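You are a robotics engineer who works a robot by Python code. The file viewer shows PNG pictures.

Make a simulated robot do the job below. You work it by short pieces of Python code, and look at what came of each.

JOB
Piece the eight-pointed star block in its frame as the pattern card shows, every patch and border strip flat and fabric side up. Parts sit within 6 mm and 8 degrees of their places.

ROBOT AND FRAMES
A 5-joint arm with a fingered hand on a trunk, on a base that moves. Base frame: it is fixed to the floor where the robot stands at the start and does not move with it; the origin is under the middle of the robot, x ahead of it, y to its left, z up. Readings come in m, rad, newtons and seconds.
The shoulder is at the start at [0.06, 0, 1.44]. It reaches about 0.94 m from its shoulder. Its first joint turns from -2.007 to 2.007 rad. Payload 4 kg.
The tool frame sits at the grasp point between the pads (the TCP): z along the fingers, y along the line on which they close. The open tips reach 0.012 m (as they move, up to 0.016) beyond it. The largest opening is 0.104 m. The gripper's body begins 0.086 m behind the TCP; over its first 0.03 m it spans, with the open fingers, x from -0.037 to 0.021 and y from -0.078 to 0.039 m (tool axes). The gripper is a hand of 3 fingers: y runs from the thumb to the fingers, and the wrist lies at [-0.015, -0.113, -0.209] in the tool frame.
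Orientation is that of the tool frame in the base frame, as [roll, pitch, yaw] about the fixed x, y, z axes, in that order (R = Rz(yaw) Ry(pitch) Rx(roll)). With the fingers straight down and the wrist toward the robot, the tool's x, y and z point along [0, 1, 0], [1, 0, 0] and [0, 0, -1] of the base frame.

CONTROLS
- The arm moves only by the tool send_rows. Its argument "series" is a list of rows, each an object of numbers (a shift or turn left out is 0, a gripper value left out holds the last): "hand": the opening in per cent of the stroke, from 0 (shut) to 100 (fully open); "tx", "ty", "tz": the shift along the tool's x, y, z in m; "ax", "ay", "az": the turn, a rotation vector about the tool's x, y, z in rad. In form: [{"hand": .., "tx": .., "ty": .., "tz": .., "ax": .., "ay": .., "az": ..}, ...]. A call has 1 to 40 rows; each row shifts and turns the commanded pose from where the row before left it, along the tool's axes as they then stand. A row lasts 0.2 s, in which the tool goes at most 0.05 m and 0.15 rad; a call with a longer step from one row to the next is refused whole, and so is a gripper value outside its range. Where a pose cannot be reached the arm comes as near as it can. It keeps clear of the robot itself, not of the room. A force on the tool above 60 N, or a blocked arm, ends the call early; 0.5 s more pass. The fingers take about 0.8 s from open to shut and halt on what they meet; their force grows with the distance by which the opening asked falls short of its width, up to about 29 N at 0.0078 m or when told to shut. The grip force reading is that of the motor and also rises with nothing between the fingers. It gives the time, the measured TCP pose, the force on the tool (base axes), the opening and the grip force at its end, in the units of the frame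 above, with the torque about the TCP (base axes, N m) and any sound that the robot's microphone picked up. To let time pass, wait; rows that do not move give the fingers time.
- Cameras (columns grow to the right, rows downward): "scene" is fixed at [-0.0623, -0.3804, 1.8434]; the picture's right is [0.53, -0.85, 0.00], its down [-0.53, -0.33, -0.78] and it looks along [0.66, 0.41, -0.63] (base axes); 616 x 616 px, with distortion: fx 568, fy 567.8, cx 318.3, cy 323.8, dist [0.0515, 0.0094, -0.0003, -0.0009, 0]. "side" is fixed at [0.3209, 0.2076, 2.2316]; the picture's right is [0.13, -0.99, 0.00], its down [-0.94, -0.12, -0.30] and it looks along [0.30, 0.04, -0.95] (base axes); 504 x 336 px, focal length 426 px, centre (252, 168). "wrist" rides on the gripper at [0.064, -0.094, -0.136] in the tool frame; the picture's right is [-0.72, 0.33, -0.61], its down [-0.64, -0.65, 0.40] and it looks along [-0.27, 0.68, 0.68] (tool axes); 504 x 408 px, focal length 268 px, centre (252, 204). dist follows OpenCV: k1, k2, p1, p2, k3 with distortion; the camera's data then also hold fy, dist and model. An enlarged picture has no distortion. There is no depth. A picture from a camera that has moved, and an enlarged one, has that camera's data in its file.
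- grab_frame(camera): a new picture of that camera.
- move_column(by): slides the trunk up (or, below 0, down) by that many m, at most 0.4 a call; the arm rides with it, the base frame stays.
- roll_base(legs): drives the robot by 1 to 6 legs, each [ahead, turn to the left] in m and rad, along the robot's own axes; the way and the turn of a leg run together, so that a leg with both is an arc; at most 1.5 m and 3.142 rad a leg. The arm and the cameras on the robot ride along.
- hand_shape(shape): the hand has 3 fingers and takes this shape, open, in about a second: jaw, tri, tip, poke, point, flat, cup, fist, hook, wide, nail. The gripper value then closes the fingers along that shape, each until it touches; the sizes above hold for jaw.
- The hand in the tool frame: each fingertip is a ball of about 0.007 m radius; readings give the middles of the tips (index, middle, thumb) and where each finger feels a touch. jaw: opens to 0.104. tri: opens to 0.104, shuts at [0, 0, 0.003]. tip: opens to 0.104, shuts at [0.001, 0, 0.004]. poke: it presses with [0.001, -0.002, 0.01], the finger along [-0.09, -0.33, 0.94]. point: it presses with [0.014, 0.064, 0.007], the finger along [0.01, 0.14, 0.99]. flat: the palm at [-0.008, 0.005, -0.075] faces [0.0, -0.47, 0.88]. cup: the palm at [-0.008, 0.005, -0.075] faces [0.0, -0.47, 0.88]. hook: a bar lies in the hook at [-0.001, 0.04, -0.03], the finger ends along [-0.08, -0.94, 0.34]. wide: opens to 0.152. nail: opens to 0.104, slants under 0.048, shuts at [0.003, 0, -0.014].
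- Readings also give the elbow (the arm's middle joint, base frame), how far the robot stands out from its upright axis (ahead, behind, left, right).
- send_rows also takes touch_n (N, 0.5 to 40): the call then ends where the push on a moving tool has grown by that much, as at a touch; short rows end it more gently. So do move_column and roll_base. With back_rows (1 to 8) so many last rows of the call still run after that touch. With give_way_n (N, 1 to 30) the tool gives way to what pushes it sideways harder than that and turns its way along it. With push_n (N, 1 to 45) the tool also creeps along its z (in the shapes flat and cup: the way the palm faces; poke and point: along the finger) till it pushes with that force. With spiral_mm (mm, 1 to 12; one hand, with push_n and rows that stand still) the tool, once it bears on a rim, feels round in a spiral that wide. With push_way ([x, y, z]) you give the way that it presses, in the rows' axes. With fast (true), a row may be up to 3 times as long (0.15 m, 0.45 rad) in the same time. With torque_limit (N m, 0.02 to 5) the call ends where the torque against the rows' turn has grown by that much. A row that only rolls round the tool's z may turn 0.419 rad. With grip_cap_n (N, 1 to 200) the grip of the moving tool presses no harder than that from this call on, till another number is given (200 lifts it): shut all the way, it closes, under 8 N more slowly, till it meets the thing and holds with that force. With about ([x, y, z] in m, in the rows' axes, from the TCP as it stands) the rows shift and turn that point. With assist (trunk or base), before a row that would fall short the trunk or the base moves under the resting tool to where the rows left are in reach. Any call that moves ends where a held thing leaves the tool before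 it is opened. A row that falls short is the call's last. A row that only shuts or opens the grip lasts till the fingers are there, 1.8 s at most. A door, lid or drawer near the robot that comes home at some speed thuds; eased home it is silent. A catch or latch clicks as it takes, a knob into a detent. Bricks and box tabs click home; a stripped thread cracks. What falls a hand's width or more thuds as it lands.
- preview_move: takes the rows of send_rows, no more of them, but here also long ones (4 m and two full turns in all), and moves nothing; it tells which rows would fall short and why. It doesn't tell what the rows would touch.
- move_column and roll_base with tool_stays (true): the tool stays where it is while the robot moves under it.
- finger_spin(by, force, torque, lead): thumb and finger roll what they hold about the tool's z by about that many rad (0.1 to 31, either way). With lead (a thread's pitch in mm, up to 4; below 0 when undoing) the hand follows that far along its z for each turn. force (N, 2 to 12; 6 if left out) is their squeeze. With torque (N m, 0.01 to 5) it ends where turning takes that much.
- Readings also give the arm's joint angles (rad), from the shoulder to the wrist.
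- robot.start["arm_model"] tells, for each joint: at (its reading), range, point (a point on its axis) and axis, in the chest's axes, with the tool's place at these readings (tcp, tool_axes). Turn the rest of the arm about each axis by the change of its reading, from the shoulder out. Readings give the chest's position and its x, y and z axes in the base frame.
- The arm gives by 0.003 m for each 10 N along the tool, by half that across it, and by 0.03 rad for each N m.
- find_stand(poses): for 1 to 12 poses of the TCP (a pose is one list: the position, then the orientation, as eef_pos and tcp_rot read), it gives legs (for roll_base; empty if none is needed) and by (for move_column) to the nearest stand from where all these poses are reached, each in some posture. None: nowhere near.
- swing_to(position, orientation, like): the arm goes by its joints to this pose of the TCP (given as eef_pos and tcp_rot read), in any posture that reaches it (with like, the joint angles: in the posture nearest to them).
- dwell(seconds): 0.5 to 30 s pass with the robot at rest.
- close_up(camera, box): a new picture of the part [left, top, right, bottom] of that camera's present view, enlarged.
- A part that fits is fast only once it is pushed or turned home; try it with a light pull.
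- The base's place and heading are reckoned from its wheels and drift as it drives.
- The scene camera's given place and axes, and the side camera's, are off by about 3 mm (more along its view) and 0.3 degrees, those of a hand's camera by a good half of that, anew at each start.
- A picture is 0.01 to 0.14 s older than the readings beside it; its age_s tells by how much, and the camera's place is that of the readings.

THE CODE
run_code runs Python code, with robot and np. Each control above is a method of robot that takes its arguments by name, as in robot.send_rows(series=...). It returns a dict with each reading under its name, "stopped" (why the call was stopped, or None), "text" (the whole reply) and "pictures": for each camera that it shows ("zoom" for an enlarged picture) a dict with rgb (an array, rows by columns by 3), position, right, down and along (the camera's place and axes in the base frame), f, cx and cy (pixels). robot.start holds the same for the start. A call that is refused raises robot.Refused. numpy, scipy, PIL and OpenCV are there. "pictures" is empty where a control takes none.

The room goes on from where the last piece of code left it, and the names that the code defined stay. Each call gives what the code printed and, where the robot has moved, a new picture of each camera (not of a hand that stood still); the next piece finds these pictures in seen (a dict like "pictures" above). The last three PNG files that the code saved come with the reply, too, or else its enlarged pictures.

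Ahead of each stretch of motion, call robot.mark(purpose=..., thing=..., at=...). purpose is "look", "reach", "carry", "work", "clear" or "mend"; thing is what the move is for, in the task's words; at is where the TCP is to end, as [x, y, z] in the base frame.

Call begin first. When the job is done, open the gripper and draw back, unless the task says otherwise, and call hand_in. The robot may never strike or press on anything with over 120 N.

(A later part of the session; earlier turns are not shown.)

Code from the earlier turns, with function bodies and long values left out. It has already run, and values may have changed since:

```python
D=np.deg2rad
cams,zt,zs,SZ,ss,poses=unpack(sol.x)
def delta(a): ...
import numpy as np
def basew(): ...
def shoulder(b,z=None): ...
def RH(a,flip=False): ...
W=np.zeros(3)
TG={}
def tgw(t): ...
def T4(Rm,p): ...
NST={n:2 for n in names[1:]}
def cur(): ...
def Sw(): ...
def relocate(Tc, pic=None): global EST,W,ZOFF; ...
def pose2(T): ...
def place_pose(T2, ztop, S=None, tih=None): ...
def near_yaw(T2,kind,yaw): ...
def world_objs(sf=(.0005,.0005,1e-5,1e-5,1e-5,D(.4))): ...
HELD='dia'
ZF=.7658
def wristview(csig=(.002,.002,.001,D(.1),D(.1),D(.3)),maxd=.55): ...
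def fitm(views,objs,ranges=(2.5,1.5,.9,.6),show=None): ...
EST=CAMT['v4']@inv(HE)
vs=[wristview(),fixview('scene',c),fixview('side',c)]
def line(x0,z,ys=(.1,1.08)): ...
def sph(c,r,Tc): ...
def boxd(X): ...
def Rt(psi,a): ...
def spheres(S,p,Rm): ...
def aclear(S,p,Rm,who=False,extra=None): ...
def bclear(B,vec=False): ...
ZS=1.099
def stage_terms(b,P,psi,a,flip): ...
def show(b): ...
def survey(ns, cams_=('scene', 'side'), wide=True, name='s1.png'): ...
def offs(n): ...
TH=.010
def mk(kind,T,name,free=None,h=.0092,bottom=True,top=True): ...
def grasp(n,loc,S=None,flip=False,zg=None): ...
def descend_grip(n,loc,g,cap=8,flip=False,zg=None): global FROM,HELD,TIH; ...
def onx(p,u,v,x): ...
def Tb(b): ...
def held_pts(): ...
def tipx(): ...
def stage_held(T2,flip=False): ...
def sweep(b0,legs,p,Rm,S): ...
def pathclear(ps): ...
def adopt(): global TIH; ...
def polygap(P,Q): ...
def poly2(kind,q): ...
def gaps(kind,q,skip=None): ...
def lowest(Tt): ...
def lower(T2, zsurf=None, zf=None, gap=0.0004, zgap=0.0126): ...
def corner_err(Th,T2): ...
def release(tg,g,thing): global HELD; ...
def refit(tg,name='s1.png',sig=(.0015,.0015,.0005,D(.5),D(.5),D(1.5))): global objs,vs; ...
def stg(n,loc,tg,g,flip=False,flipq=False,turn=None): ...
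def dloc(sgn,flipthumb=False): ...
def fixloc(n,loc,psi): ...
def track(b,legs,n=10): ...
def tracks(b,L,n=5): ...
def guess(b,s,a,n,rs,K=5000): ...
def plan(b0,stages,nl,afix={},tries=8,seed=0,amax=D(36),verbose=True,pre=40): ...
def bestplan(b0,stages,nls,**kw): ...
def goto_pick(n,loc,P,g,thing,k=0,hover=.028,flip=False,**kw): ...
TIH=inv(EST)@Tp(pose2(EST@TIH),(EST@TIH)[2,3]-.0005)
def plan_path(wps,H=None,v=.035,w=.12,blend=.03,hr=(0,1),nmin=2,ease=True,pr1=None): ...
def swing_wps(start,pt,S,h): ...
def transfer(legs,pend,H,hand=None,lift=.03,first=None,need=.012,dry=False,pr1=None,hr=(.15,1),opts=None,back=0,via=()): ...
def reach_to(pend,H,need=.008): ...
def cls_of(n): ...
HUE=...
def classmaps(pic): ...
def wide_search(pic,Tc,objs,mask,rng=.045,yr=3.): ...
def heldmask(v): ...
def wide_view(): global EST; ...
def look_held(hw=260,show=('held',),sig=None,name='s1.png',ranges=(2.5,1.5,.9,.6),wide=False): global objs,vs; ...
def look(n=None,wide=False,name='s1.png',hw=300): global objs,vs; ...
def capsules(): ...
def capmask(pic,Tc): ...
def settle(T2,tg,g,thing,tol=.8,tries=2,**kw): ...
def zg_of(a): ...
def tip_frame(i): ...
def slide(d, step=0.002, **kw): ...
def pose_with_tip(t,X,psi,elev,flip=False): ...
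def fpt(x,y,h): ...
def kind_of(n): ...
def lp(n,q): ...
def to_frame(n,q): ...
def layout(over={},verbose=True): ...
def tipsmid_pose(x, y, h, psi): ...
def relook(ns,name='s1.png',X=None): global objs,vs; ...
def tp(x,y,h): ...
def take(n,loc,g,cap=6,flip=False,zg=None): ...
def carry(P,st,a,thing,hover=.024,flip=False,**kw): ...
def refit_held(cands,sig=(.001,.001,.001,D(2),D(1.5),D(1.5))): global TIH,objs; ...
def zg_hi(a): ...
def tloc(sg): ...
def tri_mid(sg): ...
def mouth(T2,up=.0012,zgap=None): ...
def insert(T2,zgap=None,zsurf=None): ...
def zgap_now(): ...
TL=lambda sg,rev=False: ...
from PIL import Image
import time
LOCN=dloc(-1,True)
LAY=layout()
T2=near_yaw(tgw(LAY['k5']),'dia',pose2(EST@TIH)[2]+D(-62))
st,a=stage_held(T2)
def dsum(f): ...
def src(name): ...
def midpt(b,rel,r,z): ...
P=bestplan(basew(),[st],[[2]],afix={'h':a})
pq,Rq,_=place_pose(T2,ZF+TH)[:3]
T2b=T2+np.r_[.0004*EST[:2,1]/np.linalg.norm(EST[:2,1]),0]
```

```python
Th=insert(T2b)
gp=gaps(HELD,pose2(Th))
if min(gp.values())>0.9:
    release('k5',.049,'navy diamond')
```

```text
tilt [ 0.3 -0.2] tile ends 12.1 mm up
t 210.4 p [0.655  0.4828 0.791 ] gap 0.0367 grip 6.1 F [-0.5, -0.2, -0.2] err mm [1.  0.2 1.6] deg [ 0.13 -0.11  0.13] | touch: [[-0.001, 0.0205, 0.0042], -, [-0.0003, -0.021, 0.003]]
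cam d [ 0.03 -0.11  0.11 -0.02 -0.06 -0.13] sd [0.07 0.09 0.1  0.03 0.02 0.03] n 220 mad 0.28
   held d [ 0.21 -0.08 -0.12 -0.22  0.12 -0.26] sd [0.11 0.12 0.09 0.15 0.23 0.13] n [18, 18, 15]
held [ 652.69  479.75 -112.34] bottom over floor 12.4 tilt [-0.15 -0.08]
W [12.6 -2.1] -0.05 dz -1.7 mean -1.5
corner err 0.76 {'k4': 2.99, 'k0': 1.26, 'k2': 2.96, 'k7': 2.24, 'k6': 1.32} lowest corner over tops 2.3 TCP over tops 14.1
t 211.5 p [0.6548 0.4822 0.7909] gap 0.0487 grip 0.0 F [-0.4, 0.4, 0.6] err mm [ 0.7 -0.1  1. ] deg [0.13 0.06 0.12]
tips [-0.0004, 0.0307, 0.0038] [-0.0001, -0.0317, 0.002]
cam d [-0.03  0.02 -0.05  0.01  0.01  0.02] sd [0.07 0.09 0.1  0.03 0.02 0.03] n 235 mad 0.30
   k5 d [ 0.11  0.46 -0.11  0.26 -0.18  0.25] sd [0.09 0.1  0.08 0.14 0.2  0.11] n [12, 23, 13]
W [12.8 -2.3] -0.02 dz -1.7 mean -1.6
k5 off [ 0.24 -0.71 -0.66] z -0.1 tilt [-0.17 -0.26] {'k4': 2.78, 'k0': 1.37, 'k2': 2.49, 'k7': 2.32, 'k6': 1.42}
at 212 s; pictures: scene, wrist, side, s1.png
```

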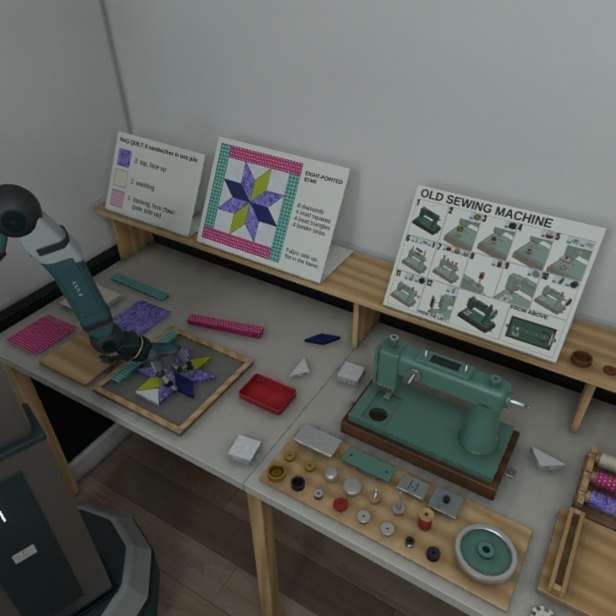

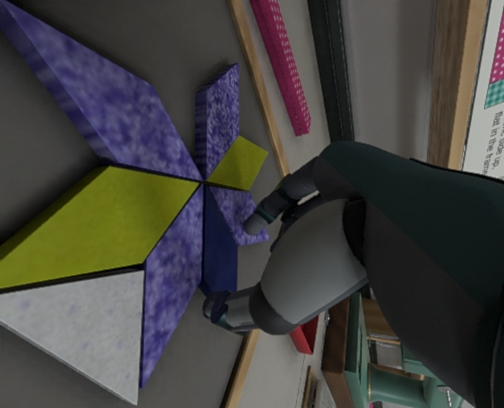

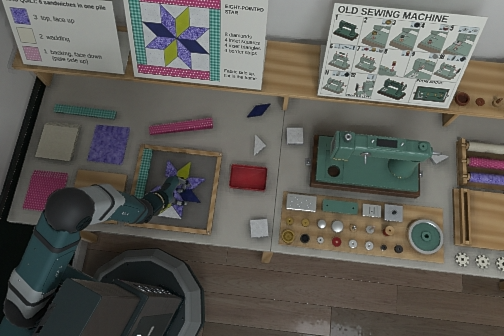

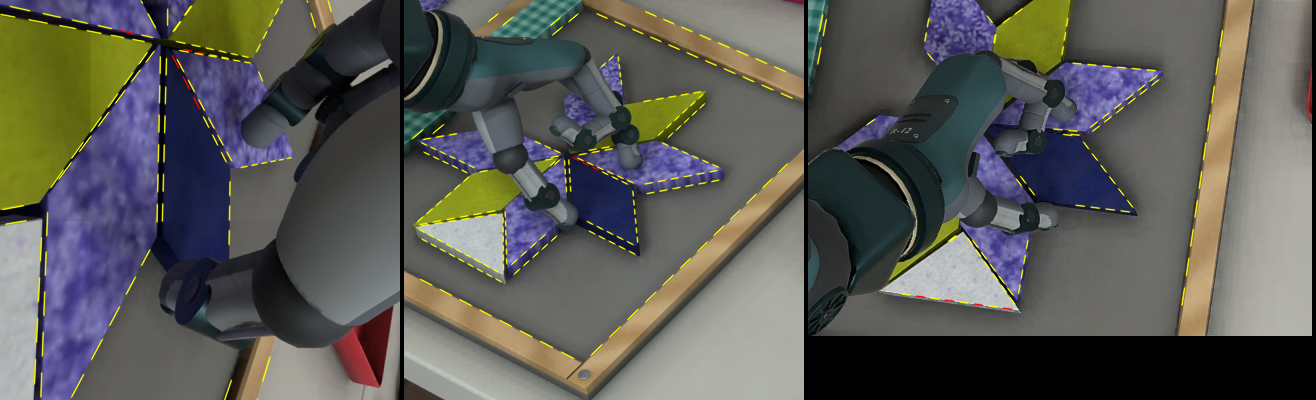

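```python
print(basew(),poses['sq1'],np.degrees(poses['sq1'][2]),{k:np.round(TG[k],4) for k in TG if k.startswith('sq')})
dsum(near_yaw); dsum(fixloc)
for a_ in [-35,-20,0,20,35]: print(a_,np.degrees(delta(D(a_))))
```

```text
[0.2264 0.7044 1.2476] [0.5703 0.2166 0.2003] 11.473862497744792 {'sqFL': array([0.0724, 0.0724, 0.    ]), 'sqNL': array([-0.0724,  0.0724,  0.    ]), 'sqNR': array([-0.0724, -0.0724,  0.    ]), 'sqFR': array([ 0.0724, -0.0724,  0.    ])}

13: np .pi np .pi np .pi 2 / 2 np .pi * ('dia', 'strip', 'sq', 'tri') build_const_key_map4 kind binary_subscr =>per 
14: np .r_ T2 None 2 binary_slice T2 2 binary_subscr per np .round|self yaw, T2 2 binary_subscr - per / call1 * + build_tuple2 binary_subscr return_value

10: loc unpack_sequence2 =>M, pl_ M, pl_ np .pi np .round|self psi poses n binary_subscr 2 binary_subscr - pl_ - np .pi / call1 * + build_tuple2 return_value
-35 -37.279905574944735
-20 -24.41443031535054
0 0.0
20 24.41443031535054
35 37.279905574944735
at 212 s; pictures: none, as the robot has not moved
```

```python
t0=time.time(); R_={}
for tg in ['sqNR','sqNL']:
    for ang in [0,-90]:
        print(tg,ang)
        try: R_[tg,ang]=bestplan(basew(),stg('sq1',((0,0),D(ang)),tg,'s',turn=D(80)),[[1,1],[1,2]],amax=D(38),tries=4,pre=20)
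        except ValueError: pass
print(time.time()-t0)
```

```text
sqNR 0
[1, 1] cost 1.47 a {'s': -29} [(-0.38, 11)] -> (0.14 0.33 h82) al-21 r0.31 | [(-0.59, 27)] -> (0.21 -0.24 h110) al58 r0.62
[1, 2] cost 1.52 a {'s': -30} [(-0.37, 11)] -> (0.14 0.34 h82) al-22 r0.31 | [(-0.18, 18), (-0.36, 3)] -> (0.22 -0.19 h103) al57 r0.57
sqNR -90
[1, 1] cost 1.12 a {'s': 13} [(-0.01, -30)] -> (0.22 0.70 h41) al-62 r0.48 | [(-0.6, 43)] -> (-0.04 0.17 h84) al17 r0.55
[1, 2] cost 1.11 a {'s': 13} [(-0.01, -30)] -> (0.22 0.70 h41) al-62 r0.48 | [(-0.02, 36), (-0.46, 3)] -> (0.13 0.23 h80) al17 r0.37
sqNL 0
[1, 1] cost 1.34 a {'s': -30} [(-0.37, 11)] -> (0.14 0.34 h82) al-21 r0.31 | [(-0.46, 26)] -> (0.19 -0.11 h108) al57 r0.64
[1, 2] cost 1.40 a {'s': -32} [(-0.36, 9)] -> (0.14 0.35 h80) al-23 r0.32 | [(-0.06, 14), (-0.37, 3)] -> (0.18 -0.07 h97) al56 r0.60
sqNL -90
[1, 1] cost 0.91 a {'s': 13} [(-0.01, -30)] -> (0.22 0.70 h41) al-62 r0.48 | [(-0.45, 26)] -> (-0.04 0.33 h67) al17 r0.52
[1, 2] cost 0.95 a {'s': 12} [(-0.01, -30)] -> (0.22 0.70 h41) al-62 r0.48 | [(-0.02, 27), (-0.33, 2)] -> (0.10 0.37 h70) al17 r0.39
3.489022970199585
at 212 s; pictures: none, as the robot has not moved
```

```python
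LOCS=((0,0),D(-90))
sa=stg('sq1',LOCS,'sqNR','s',turn=D(80)); lb=stg('n',LOCN,'k1','n2',turn=D(-60))
P=bestplan(basew(),sa+lb,[[1,1,1,2],[1,2,1,2],[1,1,2,2]],amax=D(38),tries=4,pre=30)
b1=P['B'][0][0]; pg,Rg,ag=grasp('sq1',LOCS,shoulder(b1,ZS),False)
transfer(P['legs'][0],np.r_[pg[:2],max(pg[2]+.028,.806)],RH(ag,False),lift=.035,dry=True)
```

```text
[1, 1, 1, 2] no plan
[1, 2, 1, 2] cost 4.10 a {'n2': -28, 's': 26} [(-0.17, -16)] -> (0.15 0.55 h55) al-48 r0.39 | [(-0.56, 15), (0.0, -92)] -> (-0.10 0.06 h-20) al30 r0.62 | [(0.38, -1)] -> (0.25 -0.08 h-21) al28 r0.66 | [(-0.18, 110), (0.96, -18)] -> (0.29 0.77 h70) al-31 r0.31
[1, 1, 2, 2] cost 4.26 a {'n2': -28, 's': 26} [(-0.17, -15)] -> (0.15 0.55 h56) al-48 r0.39 | [(-0.51, 65)] -> (0.14 0.06 h120) al31 r0.45 | [(-0.27, -46), (0.12, -60)] -> (0.25 -0.12 h14) al29 r0.66 | [(-0.09, 94), (0.99, -46)] -> (0.29 0.77 h62) al-30 r0.31
transfer (0, 0) (0.263, 5, 'shelf') (0.042, 14, 'parts2') rows 13 legs [(-0.168, -16.0)]
at 212 s; pictures: none, as the robot has not moved
```

```python
Q_={}
for a_ in [13,20,27]:
    print('a',a_)
    try:
        Pa=bestplan(basew(),sa,[[1,1],[1,2]],afix={'s':D(a_)},tries=4,pre=20); Q_[a_]=Pa
        Pb=bestplan(Pa['B'][-1][0],lb,[[1,2],[2,2]],amax=D(38),tries=4,pre=20)
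        print('total',Pa['cost']+Pb['cost'])
    except ValueError: pass
```

```text
a 13
[1, 1] cost 1.10 a {'s': 13} [(-0.01, -29)] -> (0.22 0.69 h42) al-61 r0.47 | [(-0.6, 43)] -> (-0.04 0.17 h85) al17 r0.55
[1, 2] cost 1.09 a {'s': 13} [(-0.01, -29)] -> (0.22 0.69 h42) al-61 r0.47 | [(-0.02, 37), (-0.46, 3)] -> (0.13 0.22 h81) al17 r0.37
[1, 2] no plan
[2, 2] cost 3.22 a {'n2': -29} [(-0.44, 1), (0.24, -90)] -> (0.24 -0.08 h-7) al28 r0.66 | [(-0.1, 109), (0.95, -38)] -> (0.30 0.77 h63) al-31 r0.29
total 4.31531627206269
a 20
[1, 1] cost 1.14 a {'s': 20} [(-0.11, -21)] -> (0.17 0.61 h50) al-54 r0.43 | [(-0.58, 42)] -> (-0.01 0.07 h91) al25 r0.56
[1, 2] cost 1.13 a {'s': 20} [(-0.11, -21)] -> (0.17 0.61 h50) al-54 r0.43 | [(-0.02, 36), (-0.44, 2)] -> (0.14 0.15 h88) al25 r0.38
[1, 2] no plan
[2, 2] no plan
a 27
[1, 1] cost 1.18 a {'s': 27} [(-0.18, -15)] -> (0.15 0.54 h56) al-47 r0.39 | [(-0.58, 41)] -> (0.02 -0.01 h97) al32 r0.56
[1, 2] cost 1.17 a {'s': 27} [(-0.18, -15)] -> (0.15 0.54 h56) al-47 r0.39 | [(-0.02, 34), (-0.44, 2)] -> (0.16 0.08 h93) al32 r0.40
[1, 2] no plan
[2, 2] cost 2.88 a {'n2': -29} [(-0.29, 0), (0.13, -78)] -> (0.24 -0.11 h15) al28 r0.66 | [(-0.07, 93), (0.97, -48)] -> (0.30 0.77 h60) al-31 r0.29
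total 4.055363735917573
at 212 s; pictures: none, as the robot has not moved
```

```python
P=bestplan(basew(),sa,[[1,2]],afix={'s':D(24)},tries=4,pre=20)
goto_pick('sq1',LOCS,P,.073,'corner square')
look('sq1',wide=True)
```

```text
[1, 2] cost 1.16 a {'s': 24} [(-0.15, -17)] -> (0.16 0.57 h54) al-50 r0.40 | [(-0.02, 35), (-0.44, 3)] -> (0.15 0.11 h91) al29 r0.39
transfer (0, 0) (0.257, 3, 'shelf') (0.042, 14, 'parts2') rows 13 legs [(-0.152, -17.4)]
t 214.4 p [0.7244 0.4886 0.8096] gap 0.0715 grip 0.1 F [-0.2, -0.1, 1.2] err mm [-0.2 -1.2  1.5] deg [ 0.23  0.29 -0.03]
t 215.9 p [0.5683 0.22   0.8083] gap 0.0715 grip 0.0 F [1.0, 0.8, 0.0]
base [0.1599 0.578 ] 53.3
wide [6.6 3. ] -0.0 score 11 of 39 pts
cam d [ 4.27 -2.63 -0.2   0.08  0.03 -0.03] sd [1.63 0.79 0.9  0.1  0.1  0.16] n 16 mad 0.14
cam d [ 0.83 -0.74 -0.17  0.03  0.02  0.01] sd [1.24 0.65 0.74 0.09 0.08 0.13] n 16 mad 0.09
   sq1 d [-0.01  0.03  0.    0.    0.    0.04] sd [0.5  0.46 0.   0.   0.   0.34] n [4]
W [24.2 -2.8] -0.04 dz -1.5 mean -1.6
base [0.1715 0.5775] 53.3 clear [0.199 0.293 0.232 0.199]
at 216 s; pictures: scene, wrist, side, s1.png
```

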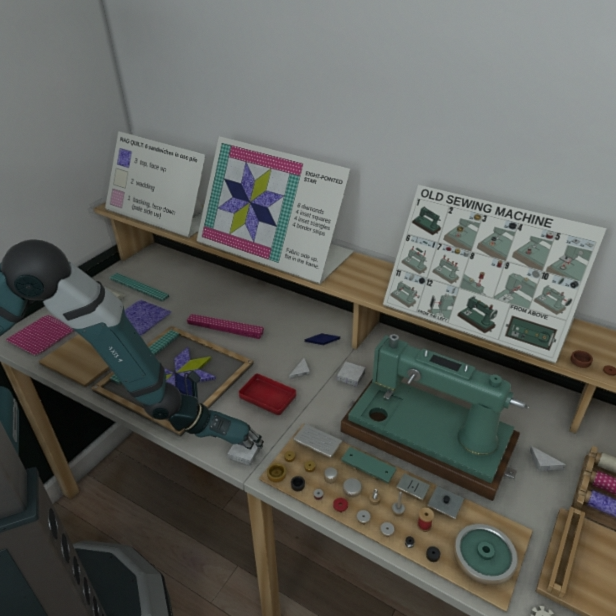

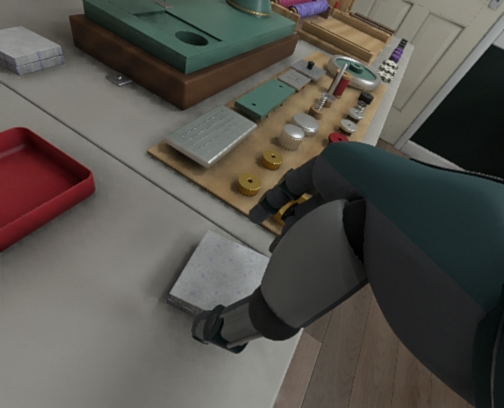

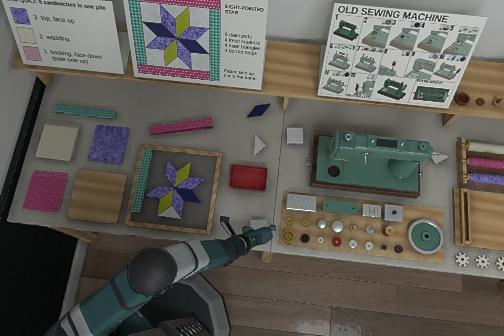

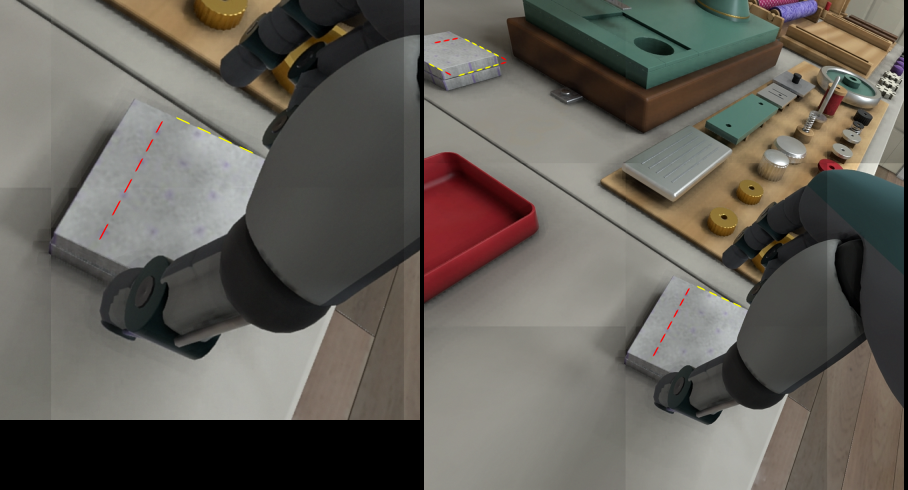

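```python
dsum(look); dsum(relocate); dsum(wide_view); dsum(wide_search); dsum(fitm); dsum(world_objs); dsum(adopt)
print(W)
```

```text
i 1 + n % binary_subscr P, i binary_subscr - =>e np .linalg .norm|self e call1 =>ln np .array|self e 1 binary_subscr e 0 binary_subscr unary_negative build_list2 call1 ln / =>nr 
26: o 'kind' binary_subscr 'rim' bool(==) pop_jump_if_false i (0, 2) contains_op0 pop_jump_if_false jump_backward 
27: app inv o 'T' binary_subscr call1 Tc None 3 build_slice2 3 build_tuple2 binary_subscr call2 None 2 binary_slice P, i binary_subscr - nr @ 0 > =>facing 
28: np .arange|self 0.008 ln 0.006 - 0.008 call3 get_iter extended_arg1 for_iter =>t 
29: P, i binary_subscr e t * ln / + =>q X .append|self app o 'T' binary_subscr np .r_ q nr 0.003 * - 0 build_tuple2 binary_subscr call2 call1 K .append|self keys .index|self c call1 call1 Sg .append|self 1.0 call1 
30: o 'kind' binary_subscr 'tray' bool(!=) pop_jump_if_true jump_backward X .append|self app o 'T' binary_subscr np .r_ q nr 0.003 * + facing pop_jump_if_false o 'h' binary_subscr unary_negative NST .get|self o 'name' binary_subscr call1 2 bool(==) pop_jump_if_false 0.01 jump_forward 0 - jump_forward 0 build_tuple2 binary_subscr call2 call1 K .append|self keys .index|self c call1 call1 Sg .append|self -0.7 call1 extended_arg1 jump_backward 
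28: end_for extended_arg1 jump_backward 
24: end_for extended_arg2 jump_backward 
20: end_for 
31: np .array|self X call1 =>X np .array|self K call1 =>K np .array|self Sg call1 =>Sg X Tc None 3 build_slice2 3 build_tuple2 binary_subscr - Tc None 3 build_slice2 None 3 build_slice2 build_tuple2 binary_subscr @ =>Y Y None None build_slice2 2 build_tuple2 binary_subscr 0.03 > np .linalg .norm|self Y 1 ('axis',) call2 0.5 < & np .abs|self Y None None build_slice2 0 build_tuple2 binary_subscr call1 1.4 Y None None build_slice2 2 build_tuple2 binary_subscr * < & np .abs|self Y None None build_slice2 1 build_tuple2 binary_subscr call1 1.2 Y None None build_slice2 2 build_tuple2 binary_subscr * < & =>keep X keep binary_subscr K keep binary_subscr Sg keep binary_subscr swap3 =>X =>K =>Sg 
32: np .stack|self keys get_iter k swap2 build_list0 swap2 get_iter for_iter =>k np .where|self ms 0.45 cm k binary_subscr call3 list_append2 jump_backward end_for swap2 =>k call1 =>CM np .pad|self CM ((0, 0), (1, 1), (1, 1)) 0.45 ('constant_values',) call3 =>CM app Tc inv HE call1 @ np .zeros|self 3 call1 call2 =>piv 
33: CM K Sg Tc X pic piv build_tuple7 <code object run at 0x55885cad53b0, file "<string>", line 33> make_function set_function_attribute8 =>run 
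40: run np .zeros|self 3 call1 np .arange|self rng unary_negative rng 1e-09 + 0.003 call3 D np .arange|self yr unary_negative yr 0.01 + 1.0 call3 call1 call3 =>b run np .array|self b 1 4 binary_slice call1 np .arange|self -0.004 0.0041 0.0008 call3 D np .arange|self -0.8 0.81 0.2 call3 call1 call3 =>b 
41: print 'wide' np .round|self np .array|self b 1 3 binary_slice call1 1000 * 1 call2 round deg b 3 binary_subscr call1 1 call2 'score %.0f of %d pts' b 0 binary_subscr len X call1 build_tuple2 % call4 T4 b 4 binary_subscr b 5 binary_subscr call2 return_value 
None: swap2 
32: swap2 =>k reraise0

39: objs get_iter o swap2 build_list0 swap2 get_iter for_iter =>o, o 'T' binary_subscr .copy|self call0 list_append2 jump_backward end_for swap2 =>o =>T0 views get_iter v swap2 build_list0 swap2 get_iter for_iter =>v, v 'Tc' binary_subscr .copy|self call0 list_append2 jump_backward end_for swap2 =>v =>C0 build_list0 =>grp 
40: objs get_iter for_iter =>o 
41: o 'free' binary_subscr pop_jump_if_not_none jump_backward o 'name' binary_subscr grp contains_op1 pop_jump_if_true jump_backward grp .append|self o 'name' binary_subscr call1 jump_backward 
40: end_for 
42: grp get_iter g i o swap4 build_map0 swap2 get_iter for_iter =>g, g enumerate objs call1 get_iter i o swap3 build_list0 swap2 get_iter for_iter unpack_sequence2 =>i, o o 'name' binary_subscr g bool(==) pop_jump_if_true jump_backward i list_append2 jump_backward end_for swap3 =>o =>i 0 binary_subscr map_add2 jump_backward end_for swap4 =>o =>i =>g =>first enumerate views call1 get_iter i v swap3 build_list0 swap2 get_iter for_iter unpack_sequence2 =>i, v v 'csig' binary_subscr pop_jump_if_not_none jump_backward i list_append2 jump_backward end_for swap3 =>v =>i =>fv 
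43: np .concatenate|self fv get_iter i swap2 build_list0 swap2 get_iter for_iter =>i views i binary_subscr 'csig' binary_subscr list_append2 jump_backward end_for swap2 =>i grp get_iter g swap2 build_list0 swap2 get_iter for_iter =>g objs first g binary_subscr binary_subscr 'free' binary_subscr list_append2 jump_backward end_for swap2 =>g + call1 .astype|self float call1 =>sig np .where|self sig 2e-05 > call1 0 binary_subscr =>act np .zeros|self len act call1 call1 =>x 6 len fv call1 * =>o0 
44: C0 T0 act first fv grp o0 objs sig views build_tuple10 <code object setx at 0x55885caea540, file "<string>", line 44> make_function set_function_attribute8 =>setx 
53: ranges get_iter for_iter =>rg 
54: setx x call1 
55: views get_iter for_iter =>v measure v 'pic' binary_subscr v 'Tc' binary_subscr objs v 'mask' binary_subscr rg, v 'maxd' binary_subscr call6 v 'm' => jump_backward end_for 
56: objs setx views build_tuple3 <code object ff at 0x7fde94ba4fd0, file "<string>", line 56> make_function set_function_attribute8 =>ff 
58: gn ff, x 3 call3 unpack_sequence2 =>x, Cv jump_backward 
53: end_for 
59: setx x call1 =>y np .zeros|self len sig call1 call1 =>sd np .sqrt|self np .diag|self Cv call1 call1 sig act binary_subscr * sd act => np .array|self 1000 build_list1 3 * 57.3 build_list1 3 * + call1 =>u 
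60: views get_iter for_iter =>v 
61: v 'm' binary_subscr pop_jump_if_not_none jump_backward resid v 'pic' binary_subscr v 'Tc' binary_subscr objs v 'm' binary_subscr call4 v 'm' binary_subscr 'e' => jump_backward 
60: end_for 
62: enumerate fv call1 get_iter for_iter unpack_sequence2 =>k, i 
63: views i binary_subscr 'm' binary_subscr =>m print 'cam d' np .round|self y 6 k * 6 k * 6 + binary_slice u * 2 call2 'sd' np .round|self sd 6 k * 6 k * 6 + binary_slice u * 2 call2 'n' m 'good' binary_subscr .sum|self call0 'mad %.2f' np .median|self np .abs|self m 'e' binary_subscr m 'good' binary_subscr binary_subscr call1 call1 % call7 jump_backward 
62: end_for 
64: enumerate grp call1 get_iter extended_arg1 for_iter unpack_sequence2 =>k, g 
65: views get_iter v j swap3 build_list0 swap2 get_iter for_iter =>v, v 'm' binary_subscr pop_jump_if_not_none 0 jump_forward int np .array|self v 'm' binary_subscr 'oi' binary_subscr get_iter j swap2 build_list0 swap2 get_iter for_iter =>j objs j binary_subscr 'name' binary_subscr g == list_append2 jump_backward end_for swap2 =>j call1 v 'm' binary_subscr 'good' binary_subscr & np .abs|self v 'm' binary_subscr 'e' binary_subscr call1 1.2 < & .sum|self call0 call1 list_append2 jump_backward end_for =>cnt =>v =>j 
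66: y o0 6 k * + o0 6 + 6 k * + binary_slice u * =>d sum cnt call1 objs first g binary_subscr binary_subscr 'cnt' => sd o0 6 k * + o0 6 + 6 k * + binary_slice objs first g binary_subscr binary_subscr 'sd' => 
67: sum cnt call1 pop_jump_if_true jump_backward show pop_jump_if_none g, show contains_op0 pop_jump_if_true np .abs|self d call1 .max|self call0 0.7 bool(>) pop_jump_if_true extended_arg1 jump_backward print '  ' g 'd' np .round|self d 2 call2 'sd' np .round|self sd o0 6 k * + o0 6 + 6 k * + binary_slice u * 2 call2 'n' cnt call8 extended_arg1 jump_backward 
64: end_for return_const0 
None: swap2 
39: swap2 =>o reraise0 
None: swap2 
39: swap2 =>v reraise0 
None: swap2 
42: swap3 =>o =>i reraise0 
None: swap2 
42: swap4 =>o =>i =>g reraise0 
None: swap2 
42: swap3 =>v =>i reraise0 
None: swap2 
43: swap2 =>i reraise0 
None: swap2 
43: swap2 =>g reraise0 
None: swap2 
65: swap2 =>j reraise0 
None: swap2 
65: swap3 =>j =>v reraise0

17: frame_objs call0 placed_objs call0 + stack_objs sf call1 + return_value

44: relocate vs 0 binary_subscr 'Tc' binary_subscr vs 0 binary_subscr 'pic' binary_subscr call2 inv EST call1 objs -1 binary_subscr 'T' binary_subscr @ =>TIH return_const0
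[ 0.0242 -0.0028 -0.0006]
at 216 s; pictures: none, as the robot has not moved
```

```python
dsum(look); dsum(relocate); dsum(wide_view); dsum(wristview); dsum(cls_of); dsum(classmaps); print(HUE)
```

```text
64: wide pop_jump_if_false wide_view call0 jump_forward wristview call0 =>v world_objs call0 =>objs v build_list1 =>vs None =>c 
65: n pop_jump_if_none getobj objs n call2 'T' binary_subscr None 3 build_slice2 3 build_tuple2 binary_subscr .copy|self call0 =>c 
66: fitm vs objs n build_list1 ('show',) call3 relocate v 'Tc' binary_subscr v 'pic' binary_subscr call2 
67: n poses contains_op0 pop_jump_if_false pose2 getobj objs n call2 'T' binary_subscr call1 poses n => 
68: hcat ov v objs c, hw 0.7 ('scale',) call5 overlay v 'pic' binary_subscr v 'Tc' binary_subscr objs v 'm' binary_subscr build_list0 (0, 0, 1200, 1224) list_extend1 0.4 call6 build_list2 name call2 
69: print 'base' basew call0 None 2 binary_slice round deg basew call0 2 binary_subscr call1 1 call2 'clear' np .round|self bclear basew call0 True call2 .ravel|self call0 None 4 binary_slice 3 call2 call5 return_const0

9: Tc inv HE call1 @ =>EST T4 ST 'R' binary_subscr ST 'p' binary_subscr call2 =>To 
10: pic pop_jump_if_none 
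11: camT pic call1 inv HE call1 @ =>T2 T4 orth To None 3 build_slice2 None 3 build_slice2 build_tuple2 binary_subscr T2 None 3 build_slice2 None 3 build_slice2 build_tuple2 binary_subscr + call1 To None 3 build_slice2 3 build_tuple2 binary_subscr T2 None 3 build_slice2 3 build_tuple2 binary_subscr + 2 / call2 =>To 
12: EST None 3 build_slice2 None 3 build_slice2 build_tuple2 binary_subscr To None 3 build_slice2 None 3 build_slice2 build_tuple2 binary_subscr .T @ =>M np .arctan2|self M (1, 0) binary_subscr M (0, 1) binary_subscr - M (0, 0) binary_subscr M (1, 1) binary_subscr + call2 =>th EST None 3 build_slice2 3 build_tuple2 binary_subscr Rz th call1 To None 3 build_slice2 3 build_tuple2 binary_subscr @ - =>t 
13: np .array|self t 0 binary_subscr t 1 binary_subscr th build_list3 call1 =>W ZH .append|self t 2 binary_subscr call1 float np .mean|self ZH -8 None binary_slice call1 call1 =>ZOFF 
14: print 'W' np .round|self W None 2 binary_slice 1000 * 1 call2 np .round|self deg th call1 2 call2 'dz %.1f mean %.1f' t 2 binary_subscr 1000 * ZOFF 1000 * build_tuple2 % call4 return_const0

49: wristview 0.003 0.003 0.0012 D 0.12 call1 D 0.12 call1 D 0.5 call1 build_tuple6 ('csig',) call1 =>v world_objs call0 =>ob heldmask v call1 =>m 
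50: wide_search v 'pic' binary_subscr v 'Tc' binary_subscr ob, m call4 v 'Tc' => dict v, m ('mask',) call2 =>v0 fitm v0 build_list1 ob (2.5, 1.5, 1.0) build_list0 ('ranges', 'show') call4 
51: v0 'Tc' binary_subscr v 'Tc' => np .array|self 0.002 0.002 0.001 D 0.1 call1 D 0.1 call1 D 0.3 call1 build_tuple6 call1 v 'csig' => v 'Tc' binary_subscr inv HE call1 @ =>EST v return_value

36: wview call0 =>v mosaic v call1 =>pic EST HE @ =>Tc 
37: dict pic, Tc handmask v, pic call2 np .array|self csig call1 maxd 'wrist' v ('pic', 'Tc', 'mask', 'csig', 'maxd', 'name', 'v') call7 return_value

3: n 'frame' bool(==) pop_jump_if_false return_const2 
4: n ('p1', 'p2', 'k0', 'k2', 'k4', 'k6') contains_op0 pop_jump_if_false return_const4 
5: n ('g', 'k3', 'k7') contains_op0 pop_jump_if_false return_const6 
6: n ('n', 'k1', 'k5') contains_op0 pop_jump_if_false return_const8 
7: n ('tl', 'stL', 'stR', 'tmp') contains_op0 pop_jump_if_false return_const10 
8: n ('pk', 'stF', 'stN') contains_op0 pop_jump_if_false return_const12 
9: n 'tray' bool(==) pop_jump_if_false return_const14 
10: return_const0

13: cv2 .resize|self np .asarray|self pic 'rgb' binary_subscr call1 .astype|self 'uint8' call1 None 0.3333333333333333 0.3333333333333333 cv2 .INTER_AREA ('fx', 'fy', 'interpolation') call5 =>im cv2 .GaussianBlur|self im (0, 0) 0.8 call3 =>im 
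14: cv2 .cvtColor|self im .astype|self 'float32' call1 255 / cv2 .COLOR_RGB2HSV call2 =>hsv build_map0 =>out 
15: HUE .items|self call0 get_iter for_iter unpack_sequence2 =>k unpack_sequence3 =>h, w =>s cv2 .GaussianBlur|self np .abs|self hsv (Ellipsis, 0) binary_subscr h - 180 + 360 % 180 - call1 w < hsv (Ellipsis, 1) binary_subscr s > & .astype|self 'float32' call1 (0, 0) 1.0 call3 out, k => jump_backward end_for 
16: out return_value
{'wood': (35, 12, 0.25), 'purple': (250, 16, 0.22), 'green': (66, 12, 0.55), 'navy': (237, 14, 0.5), 'teal': (165, 18, 0.2), 'pink': (333, 12, 0.4), 'red': (355, 10, 0.55)}
at 216 s; pictures: none, as the robot has not moved
```

```python
import cv2
pic=vs[0]['pic']; im=cv2.GaussianBlur(cv2.resize(np.asarray(pic['rgb']).astype('uint8'),None,fx=1/3,fy=1/3,interpolation=cv2.INTER_AREA),(0,0),.8).astype('float32')
print(im.shape)
br=(im[...,2]-im[...,0])/(im.sum(2)/3+1)
for nm,(x,y) in dict(top=(215,260),top2=(200,280),side=(180,305),table=(100,300),table2=(150,200),table3=(60,110),sq2=(20,42),shadow=(170,290)).items(): print(nm,im[y,x],round(float(br[y,x]),3))
Image.fromarray(np.clip((br+.12)/.2*255,0,255).astype('uint8')).save('s.png')
```

```text
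(408, 504, 3)
top [107. 109. 108.] 0.009
top2 [108. 110. 109.] 0.009
side [56. 55. 55.] -0.018
table [104. 101.  96.] -0.079
table2 [109. 107. 101.] -0.075
table3 [108. 104.  98.] -0.096
sq2 [116. 117. 116.] 0.0
shadow [51. 49. 50.] -0.02
at 216 s; pictures: s.png
```

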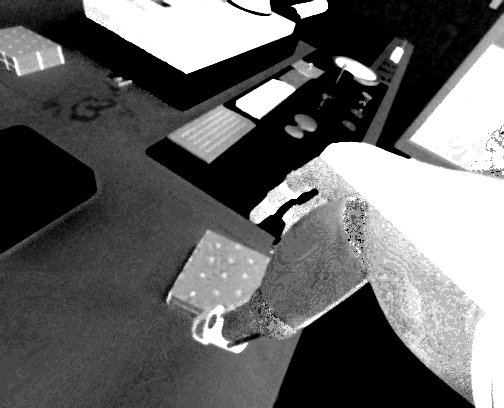

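```python
_cls0=cls_of; _cm0=classmaps
def cls_of(n):
    c=_cls0(n)
    if c is None and (n in('sq1','sq2','t1','t2') or n.startswith('sq') or n.startswith('tri')): return 'white'
    return c
def classmaps(pic):
    out=_cm0(pic)
    im=cv2.GaussianBlur(cv2.resize(np.asarray(pic['rgb']).astype('uint8'),None,fx=1/3,fy=1/3,interpolation=cv2.INTER_AREA),(0,0),.8).astype('float32')
    m=im.sum(2)/3+1; br=(im[...,2]-im[...,0])/m; sat=(im.max(2)-im.min(2))/m
    out['white']=cv2.GaussianBlur(((br>-.04)&(sat<.15)).astype('float32'),(0,0),1.0)
    return out
print(_cls0('sq1'))
poses['sq1']=np.array([0.5703,0.2166,D(11.47)])
W=np.array([.0128,-.0023,D(-.02)]); EST=T4(*cur()[::-1])
print(EST[:3,3])
look('sq1',wide=True)
```

```text
None
[0.5799 0.2199 0.8078]
Traceback (most recent call last):
  File "code122", line 17, in <module>
    look('sq1',wide=True)
    ~~~~^^^^^^^^^^^^^^^^^
ValueError: 'white' is not in list
at 216 s; pictures: 1176_zoom.png, 1177_zoom.png, 1178_zoom.png
```

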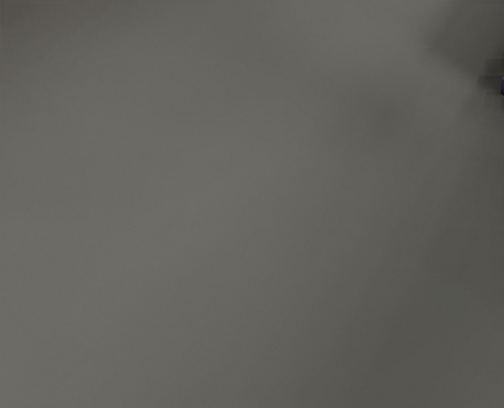

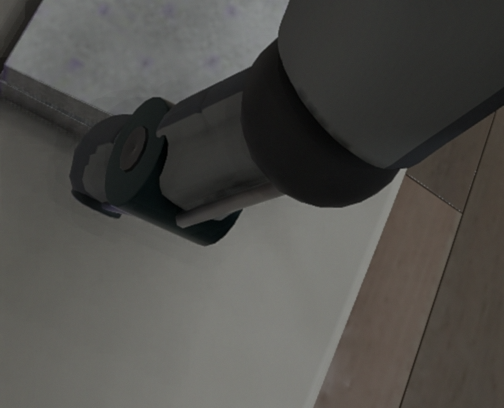

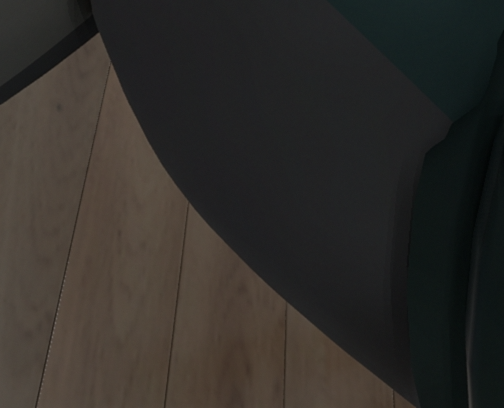

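```python
HUE['white']=(0,0,2)
EST[:2,3]=[.5683,.2200]
look('sq1',wide=True)
print(poses['sq1'],EST[:3,3])
```

```text
wide [-1.4 -1.4] -0.0 score 33 of 169 pts
cam d [ 0.09 -1.73 -0.45 -0.02  0.08  0.01] sd [0.6  0.64 0.59 0.1  0.07 0.11] n 28 mad 0.17
cam d [ 0.08 -0.05 -0.13 -0.02  0.    0.01] sd [0.56 0.57 0.45 0.09 0.05 0.1 ] n 28 mad 0.11
   sq1 d [ 0.17 -0.    0.    0.    0.   -0.08] sd [0.43 0.46 0.   0.   0.   0.21] n [13]
W [11.3 -6.1] -0.02 dz -2.0 mean -1.6
base [0.1584 0.5743] 53.3 clear [0.208 0.304 0.235 0.213]
[0.5705 0.2166 0.1988] [0.5669 0.2167 0.8072]
at 216 s; pictures: s1.png
```

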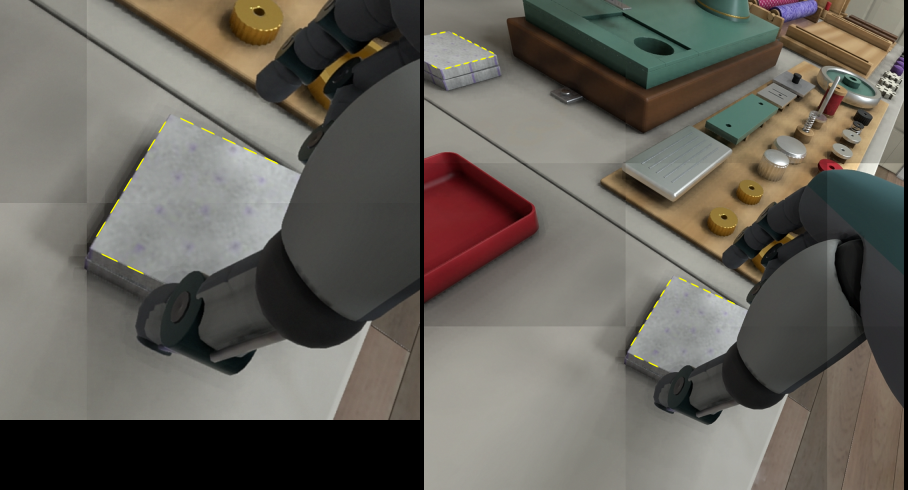

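```python
Th=take('sq1',LOCS,.073,zg=.0026)
print(TIH[:3,3],NST)
```

```text
a 23.5 [[(7.2, 'sq1'), (199.3, 'frame'), (202.1, 'frame')], [(7.8, 'sq1'), (112.6, 'frame'), (114.0, 'frame')]] (0.023, 5, 'parts2')
t 217.8 p [0.5672 0.2152 0.7825] gap 0.0715 grip 0.0 F [0.3, -0.1, -0.3] err mm [-1.5 -0.7  2.1] deg [ 0.02 -0.26 -0.14]
t 219.3 p [0.5672 0.2152 0.7825] gap 0.0532 grip 6.0 F [-0.8, -0.1, 0.0] err mm [-1.3 -0.6  1.7] deg [ 0.02 -0.22 -0.12] | touch: [[0.0, 0.0281, 0.0035], -, [0.0007, -0.0306, 0.0026]]
tips [0.0, 0.0326, 0.0041] [-0.0008, -0.0372, 0.0028]
cam d [-1.06  0.59  0.01  0.01  0.01 -0.05] sd [0.24 0.36 0.46 0.09 0.07 0.09] n 25 mad 0.08
   sq1 d [0.51 0.81 0.   0.   0.   2.6 ] sd [0.37 0.25 0.   0.   0.   0.61] n [1, 3, 0]
   held d [-1.39  1.05  0.07  0.05  0.35 -0.35] sd [0.23 0.1  0.39 0.43 0.37 0.2 ] n [12, 10, 10]
held [570.05 218.77  10.99] bottom over floor 2.1 tilt [ 0.03 -0.37]
W [12.  -7.1] 0.07 dz -2.5 mean -1.8
[ 0.0018 -0.0018  0.0039] {'sq1': 1, 'sq2': 2, 'p1': 0, 'p2': 0, 'g': 0, 'n': 1, 't1': 1, 't2': 2, 'pk': 2, 'tl': 1, 'tmp': 0}
at 219 s; pictures: scene, wrist, side, s1.png
```

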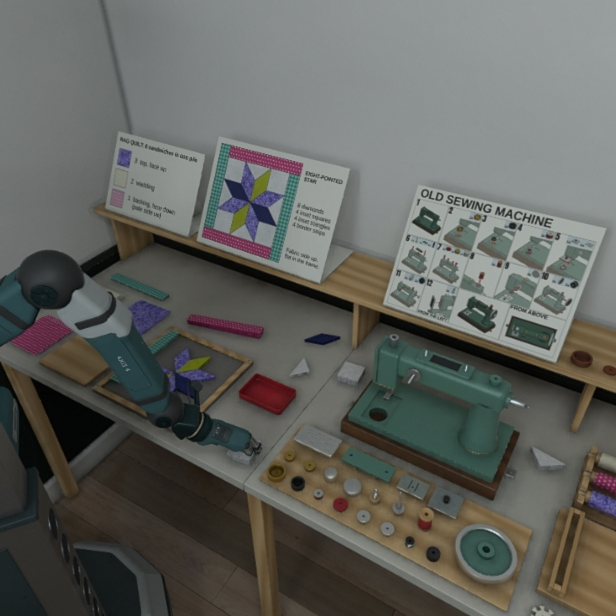

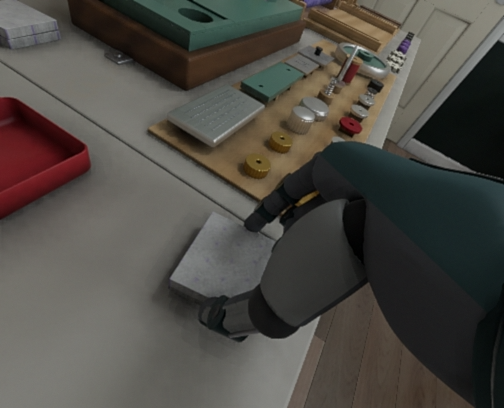

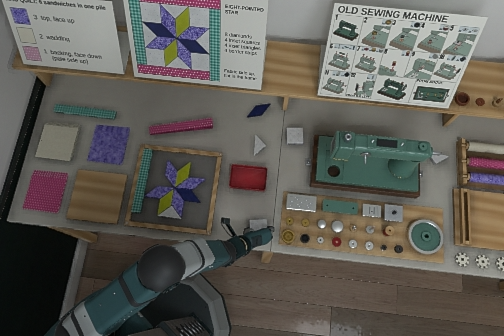

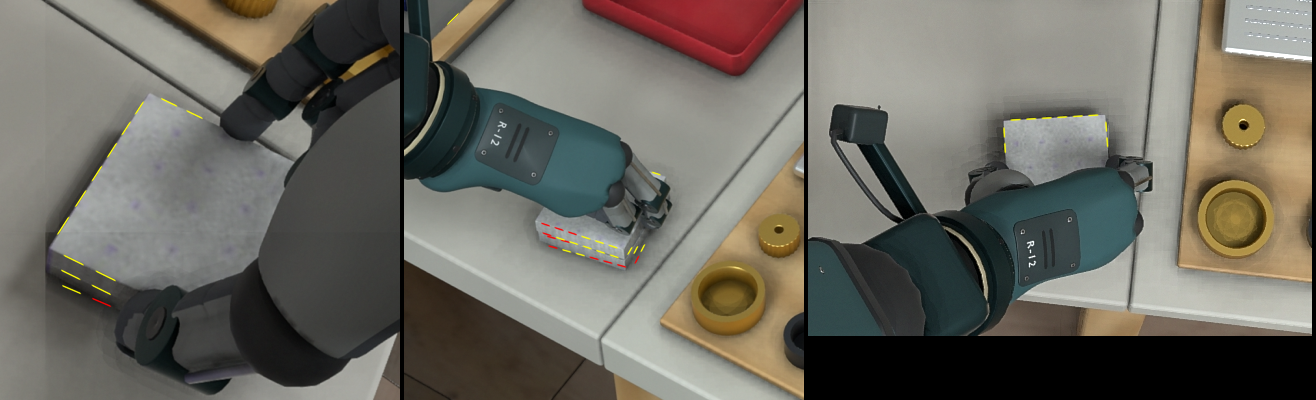

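```python
def showlay(): print({k:(np.round(np.array(v)[:2]*1000,1).tolist(),round(float(np.degrees(v[2])),1)) for k,v in LAY.items()})
print(EST[2,3]-(EST@TIH)[2,3])
LAY=layout(); showlay()
T2=near_yaw(tgw(LAY['sqNR']),'sq',pose2(EST@TIH)[2]+D(80)); print('T2',T2, np.degrees(T2[2]-pose2(EST@TIH)[2]), gaps('sq',T2))
st,a=stage_held(T2); print(st,np.degrees(a))
P=bestplan(basew(),[st],[[1],[2]],afix={'h':a},tries=4,pre=20)
transfer(P['legs'][0],st[0]+[0,0,.024],RH(a,False),lift=.04,dry=True)
Image.fromarray(np.zeros((8,8,3),np.uint8)).save('s.png')
```

```text
0.0028427616102134623
tightest [(('stN', 'triN'), -0.7), (('stN', 'rim'), -0.61), (('stN', 'rim'), -0.2), (('stN', 'triN'), 0.2), (('stF', 'rim'), 0.52), (('stR', 'rim'), 0.57), (('stF', 'rim'), 0.78)]
{'k1': ([21.5, 51.5], 67.4), 'sqFL': ([73.1, 71.7], 0.1), 'sqNL': ([-73.7, 72.3], 0.4), 'sqNR': ([-73.7, -72.8], 0.2), 'sqFR': ([74.0, -73.5], 0.4), 'triF': ([89.2, -0.9], 180.2), 'triL': ([-0.9, 87.9], 270.1), 'triR': ([-0.1, -89.2], 90.0), 'stF': ([119.5, -15.9], 90.1), 'stN': ([-120.6, 15.7], 269.9), 'stR': ([-15.5, -119.4], -0.1)}
T2 [0.6005 0.4584 1.5938] 80.33146848026225 {'k4': 2.58, 'triN': 3.27, 'k5': 2.15}
(array([0.6024, 0.4553, 0.7808]), np.float64(0.028753514475124753), 'h', False) 23.49260934147823
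[1] cost 0.86 a {'h': 23} [(-0.59, 43)] -> (0.01 0.02 h96) al29 r0.56
[2] cost 0.84 a {'h': 23} [(-0.02, 36), (-0.45, 2)] -> (0.15 0.10 h91) al29 r0.39
transfer (0, 0) (0.065, 5, 'parts2') (0.189, 16, 'wall') rows 12 legs [(-0.023, 35.6), (-0.45, 2.5)]
at 219 s; pictures: s.png
```

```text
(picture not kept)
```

```python
T2=near_yaw(tgw(np.array([-.0725,-.0723,D(.1)])),'sq',pose2(EST@TIH)[2]+D(80)); print(gaps('sq',T2))
Th=carry(P,st,a,'corner square')
```

```text
{'k4': 2.17, 'triN': 3.74, 'k5': 1.06}
transfer (0, 0) (0.065, 5, 'parts2') (0.189, 16, 'wall') rows 12 legs [(-0.023, 35.6), (-0.45, 2.5)]
t 222.1 p [0.7286 0.5741 0.8053] gap 0.0537 grip 5.9 F [0.5, 0.0, 0.0] err mm [-1.  -0.2  0.5] deg [-0.22 -0.4   0.1 ] | touch: [[0.0008, 0.0283, 0.0043], -, [-0.0005, -0.0313, 0.0044]]
t 227.0 p [0.6037 0.455  0.8058] gap 0.0534 grip 5.7 F [-0.1, 0.3, -0.3] | touch: [[0.0004, 0.028, 0.0035], -, [0.0, -0.0312, 0.003]]
base [0.1518 0.1068] 91.3
wide [-0.8 -5.2] 0.2 score 321 of 1297 pts
cam d [ 0.23  0.79 -0.95 -0.06 -0.04 -0.04] sd [0.12 0.21 0.21 0.03 0.03 0.04] n 308 mad 0.38
W [ 14.6 -14. ] 0.32 dz -1.8 mean -1.9
cam d [ 1.21  0.01 -0.82  0.07 -0.01  0.1 ] sd [0.07 0.1  0.14 0.02 0.02 0.02] n 315 mad 0.17
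   held d [-0.13  0.07  0.41 -0.56 -0.39  0.01] sd [0.2  0.11 0.32 0.43 0.35 0.2 ] n [12, 15, 8]
held [602.55 453.85  91.2 ] bottom over floor 25.9 tilt [-0.13  0.63]
W [ 16.7 -14.6] 0.41 dz -2.6 mean -2.0
target [601.6654 458.8694  91.1729] tilt needed [-0.1043 -0.0595] in hand [ 0.002  -0.0019  0.0035] base [0.1557 0.1001 1.5992] [0.0428 0.7191 0.7138 0.17  ]
at 227 s; pictures: scene, wrist, side, s1.png
```

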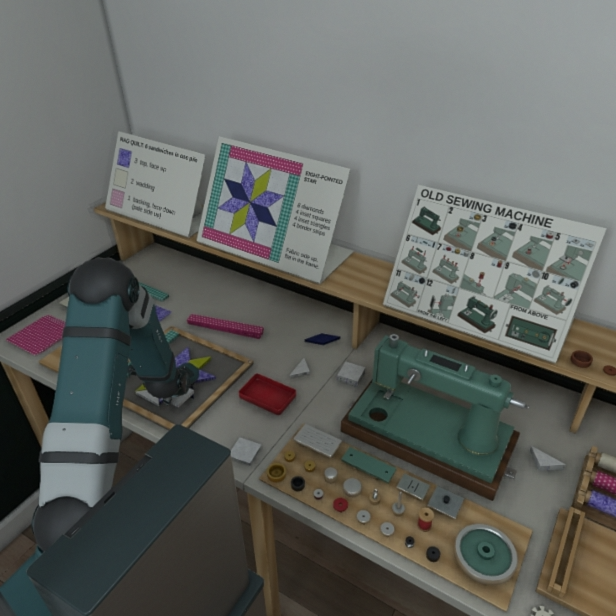

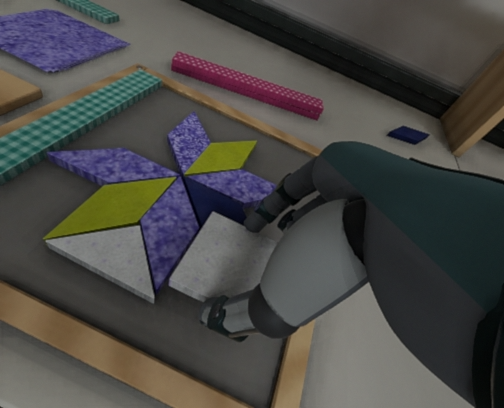

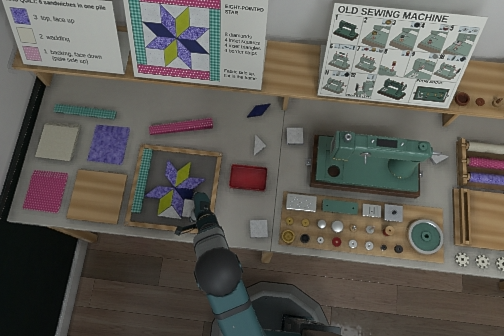

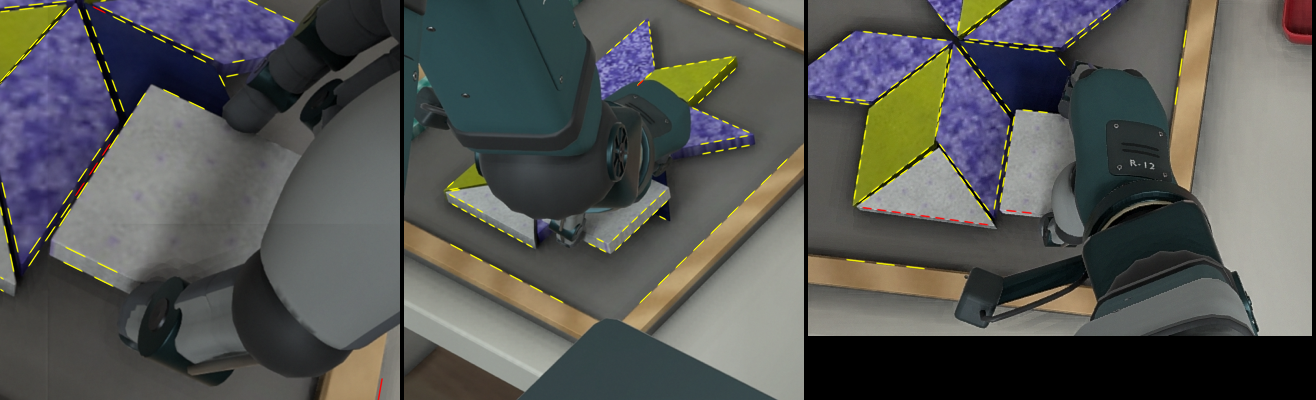

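```python
T2=near_yaw(tgw(np.array([-.0728,-.0720,D(.1)])),'sq',T2[2]); print(gaps('sq',T2))
Th=mouth(T2,up=.0005)
gp=gaps(HELD,pose2(Th))
if min(gp.values())>0.8 and corner_err(Th,T2)<1.1:
    release('sqNR',.067,'corner square')
```

```text
{'k4': 1.87, 'triN': 3.31, 'k5': 1.36}
tilt [-0.07 -0.04] tile ends 1.2 mm up
t 228.1 p [0.6034 0.456  0.7909] gap 0.0538 grip 6.4 F [0.8, 0.1, 0.0] err mm [0.  0.  1.5] deg [-0.17  0.19  0.05] | touch: [[-0.0003, 0.0276, 0.0038], -, [-0.0011, -0.0301, 0.0041]]
cam d [ 0.25  0.19  0.02 -0.11  0.16  0.01] sd [0.06 0.1  0.13 0.02 0.02 0.02] n 309 mad 0.18
   held d [-0.19 -0.48 -0.36 -0.1  -0.75  0.72] sd [0.18 0.1  0.3  0.4  0.3  0.18] n [12, 15, 8]
held [601.01 458.6   91.9 ] bottom over floor 10.8 tilt [-0.61  0.28]
W [ 16.9 -14.7] 0.41 dz -2.9 mean -2.2
corner err 1.19 {'k4': 2.07, 'triN': 3.47, 'k5': 1.36} lowest corner over tops 0.4 TCP over tops 13.6
at 228 s; pictures: scene, wrist, side, s1.png
```

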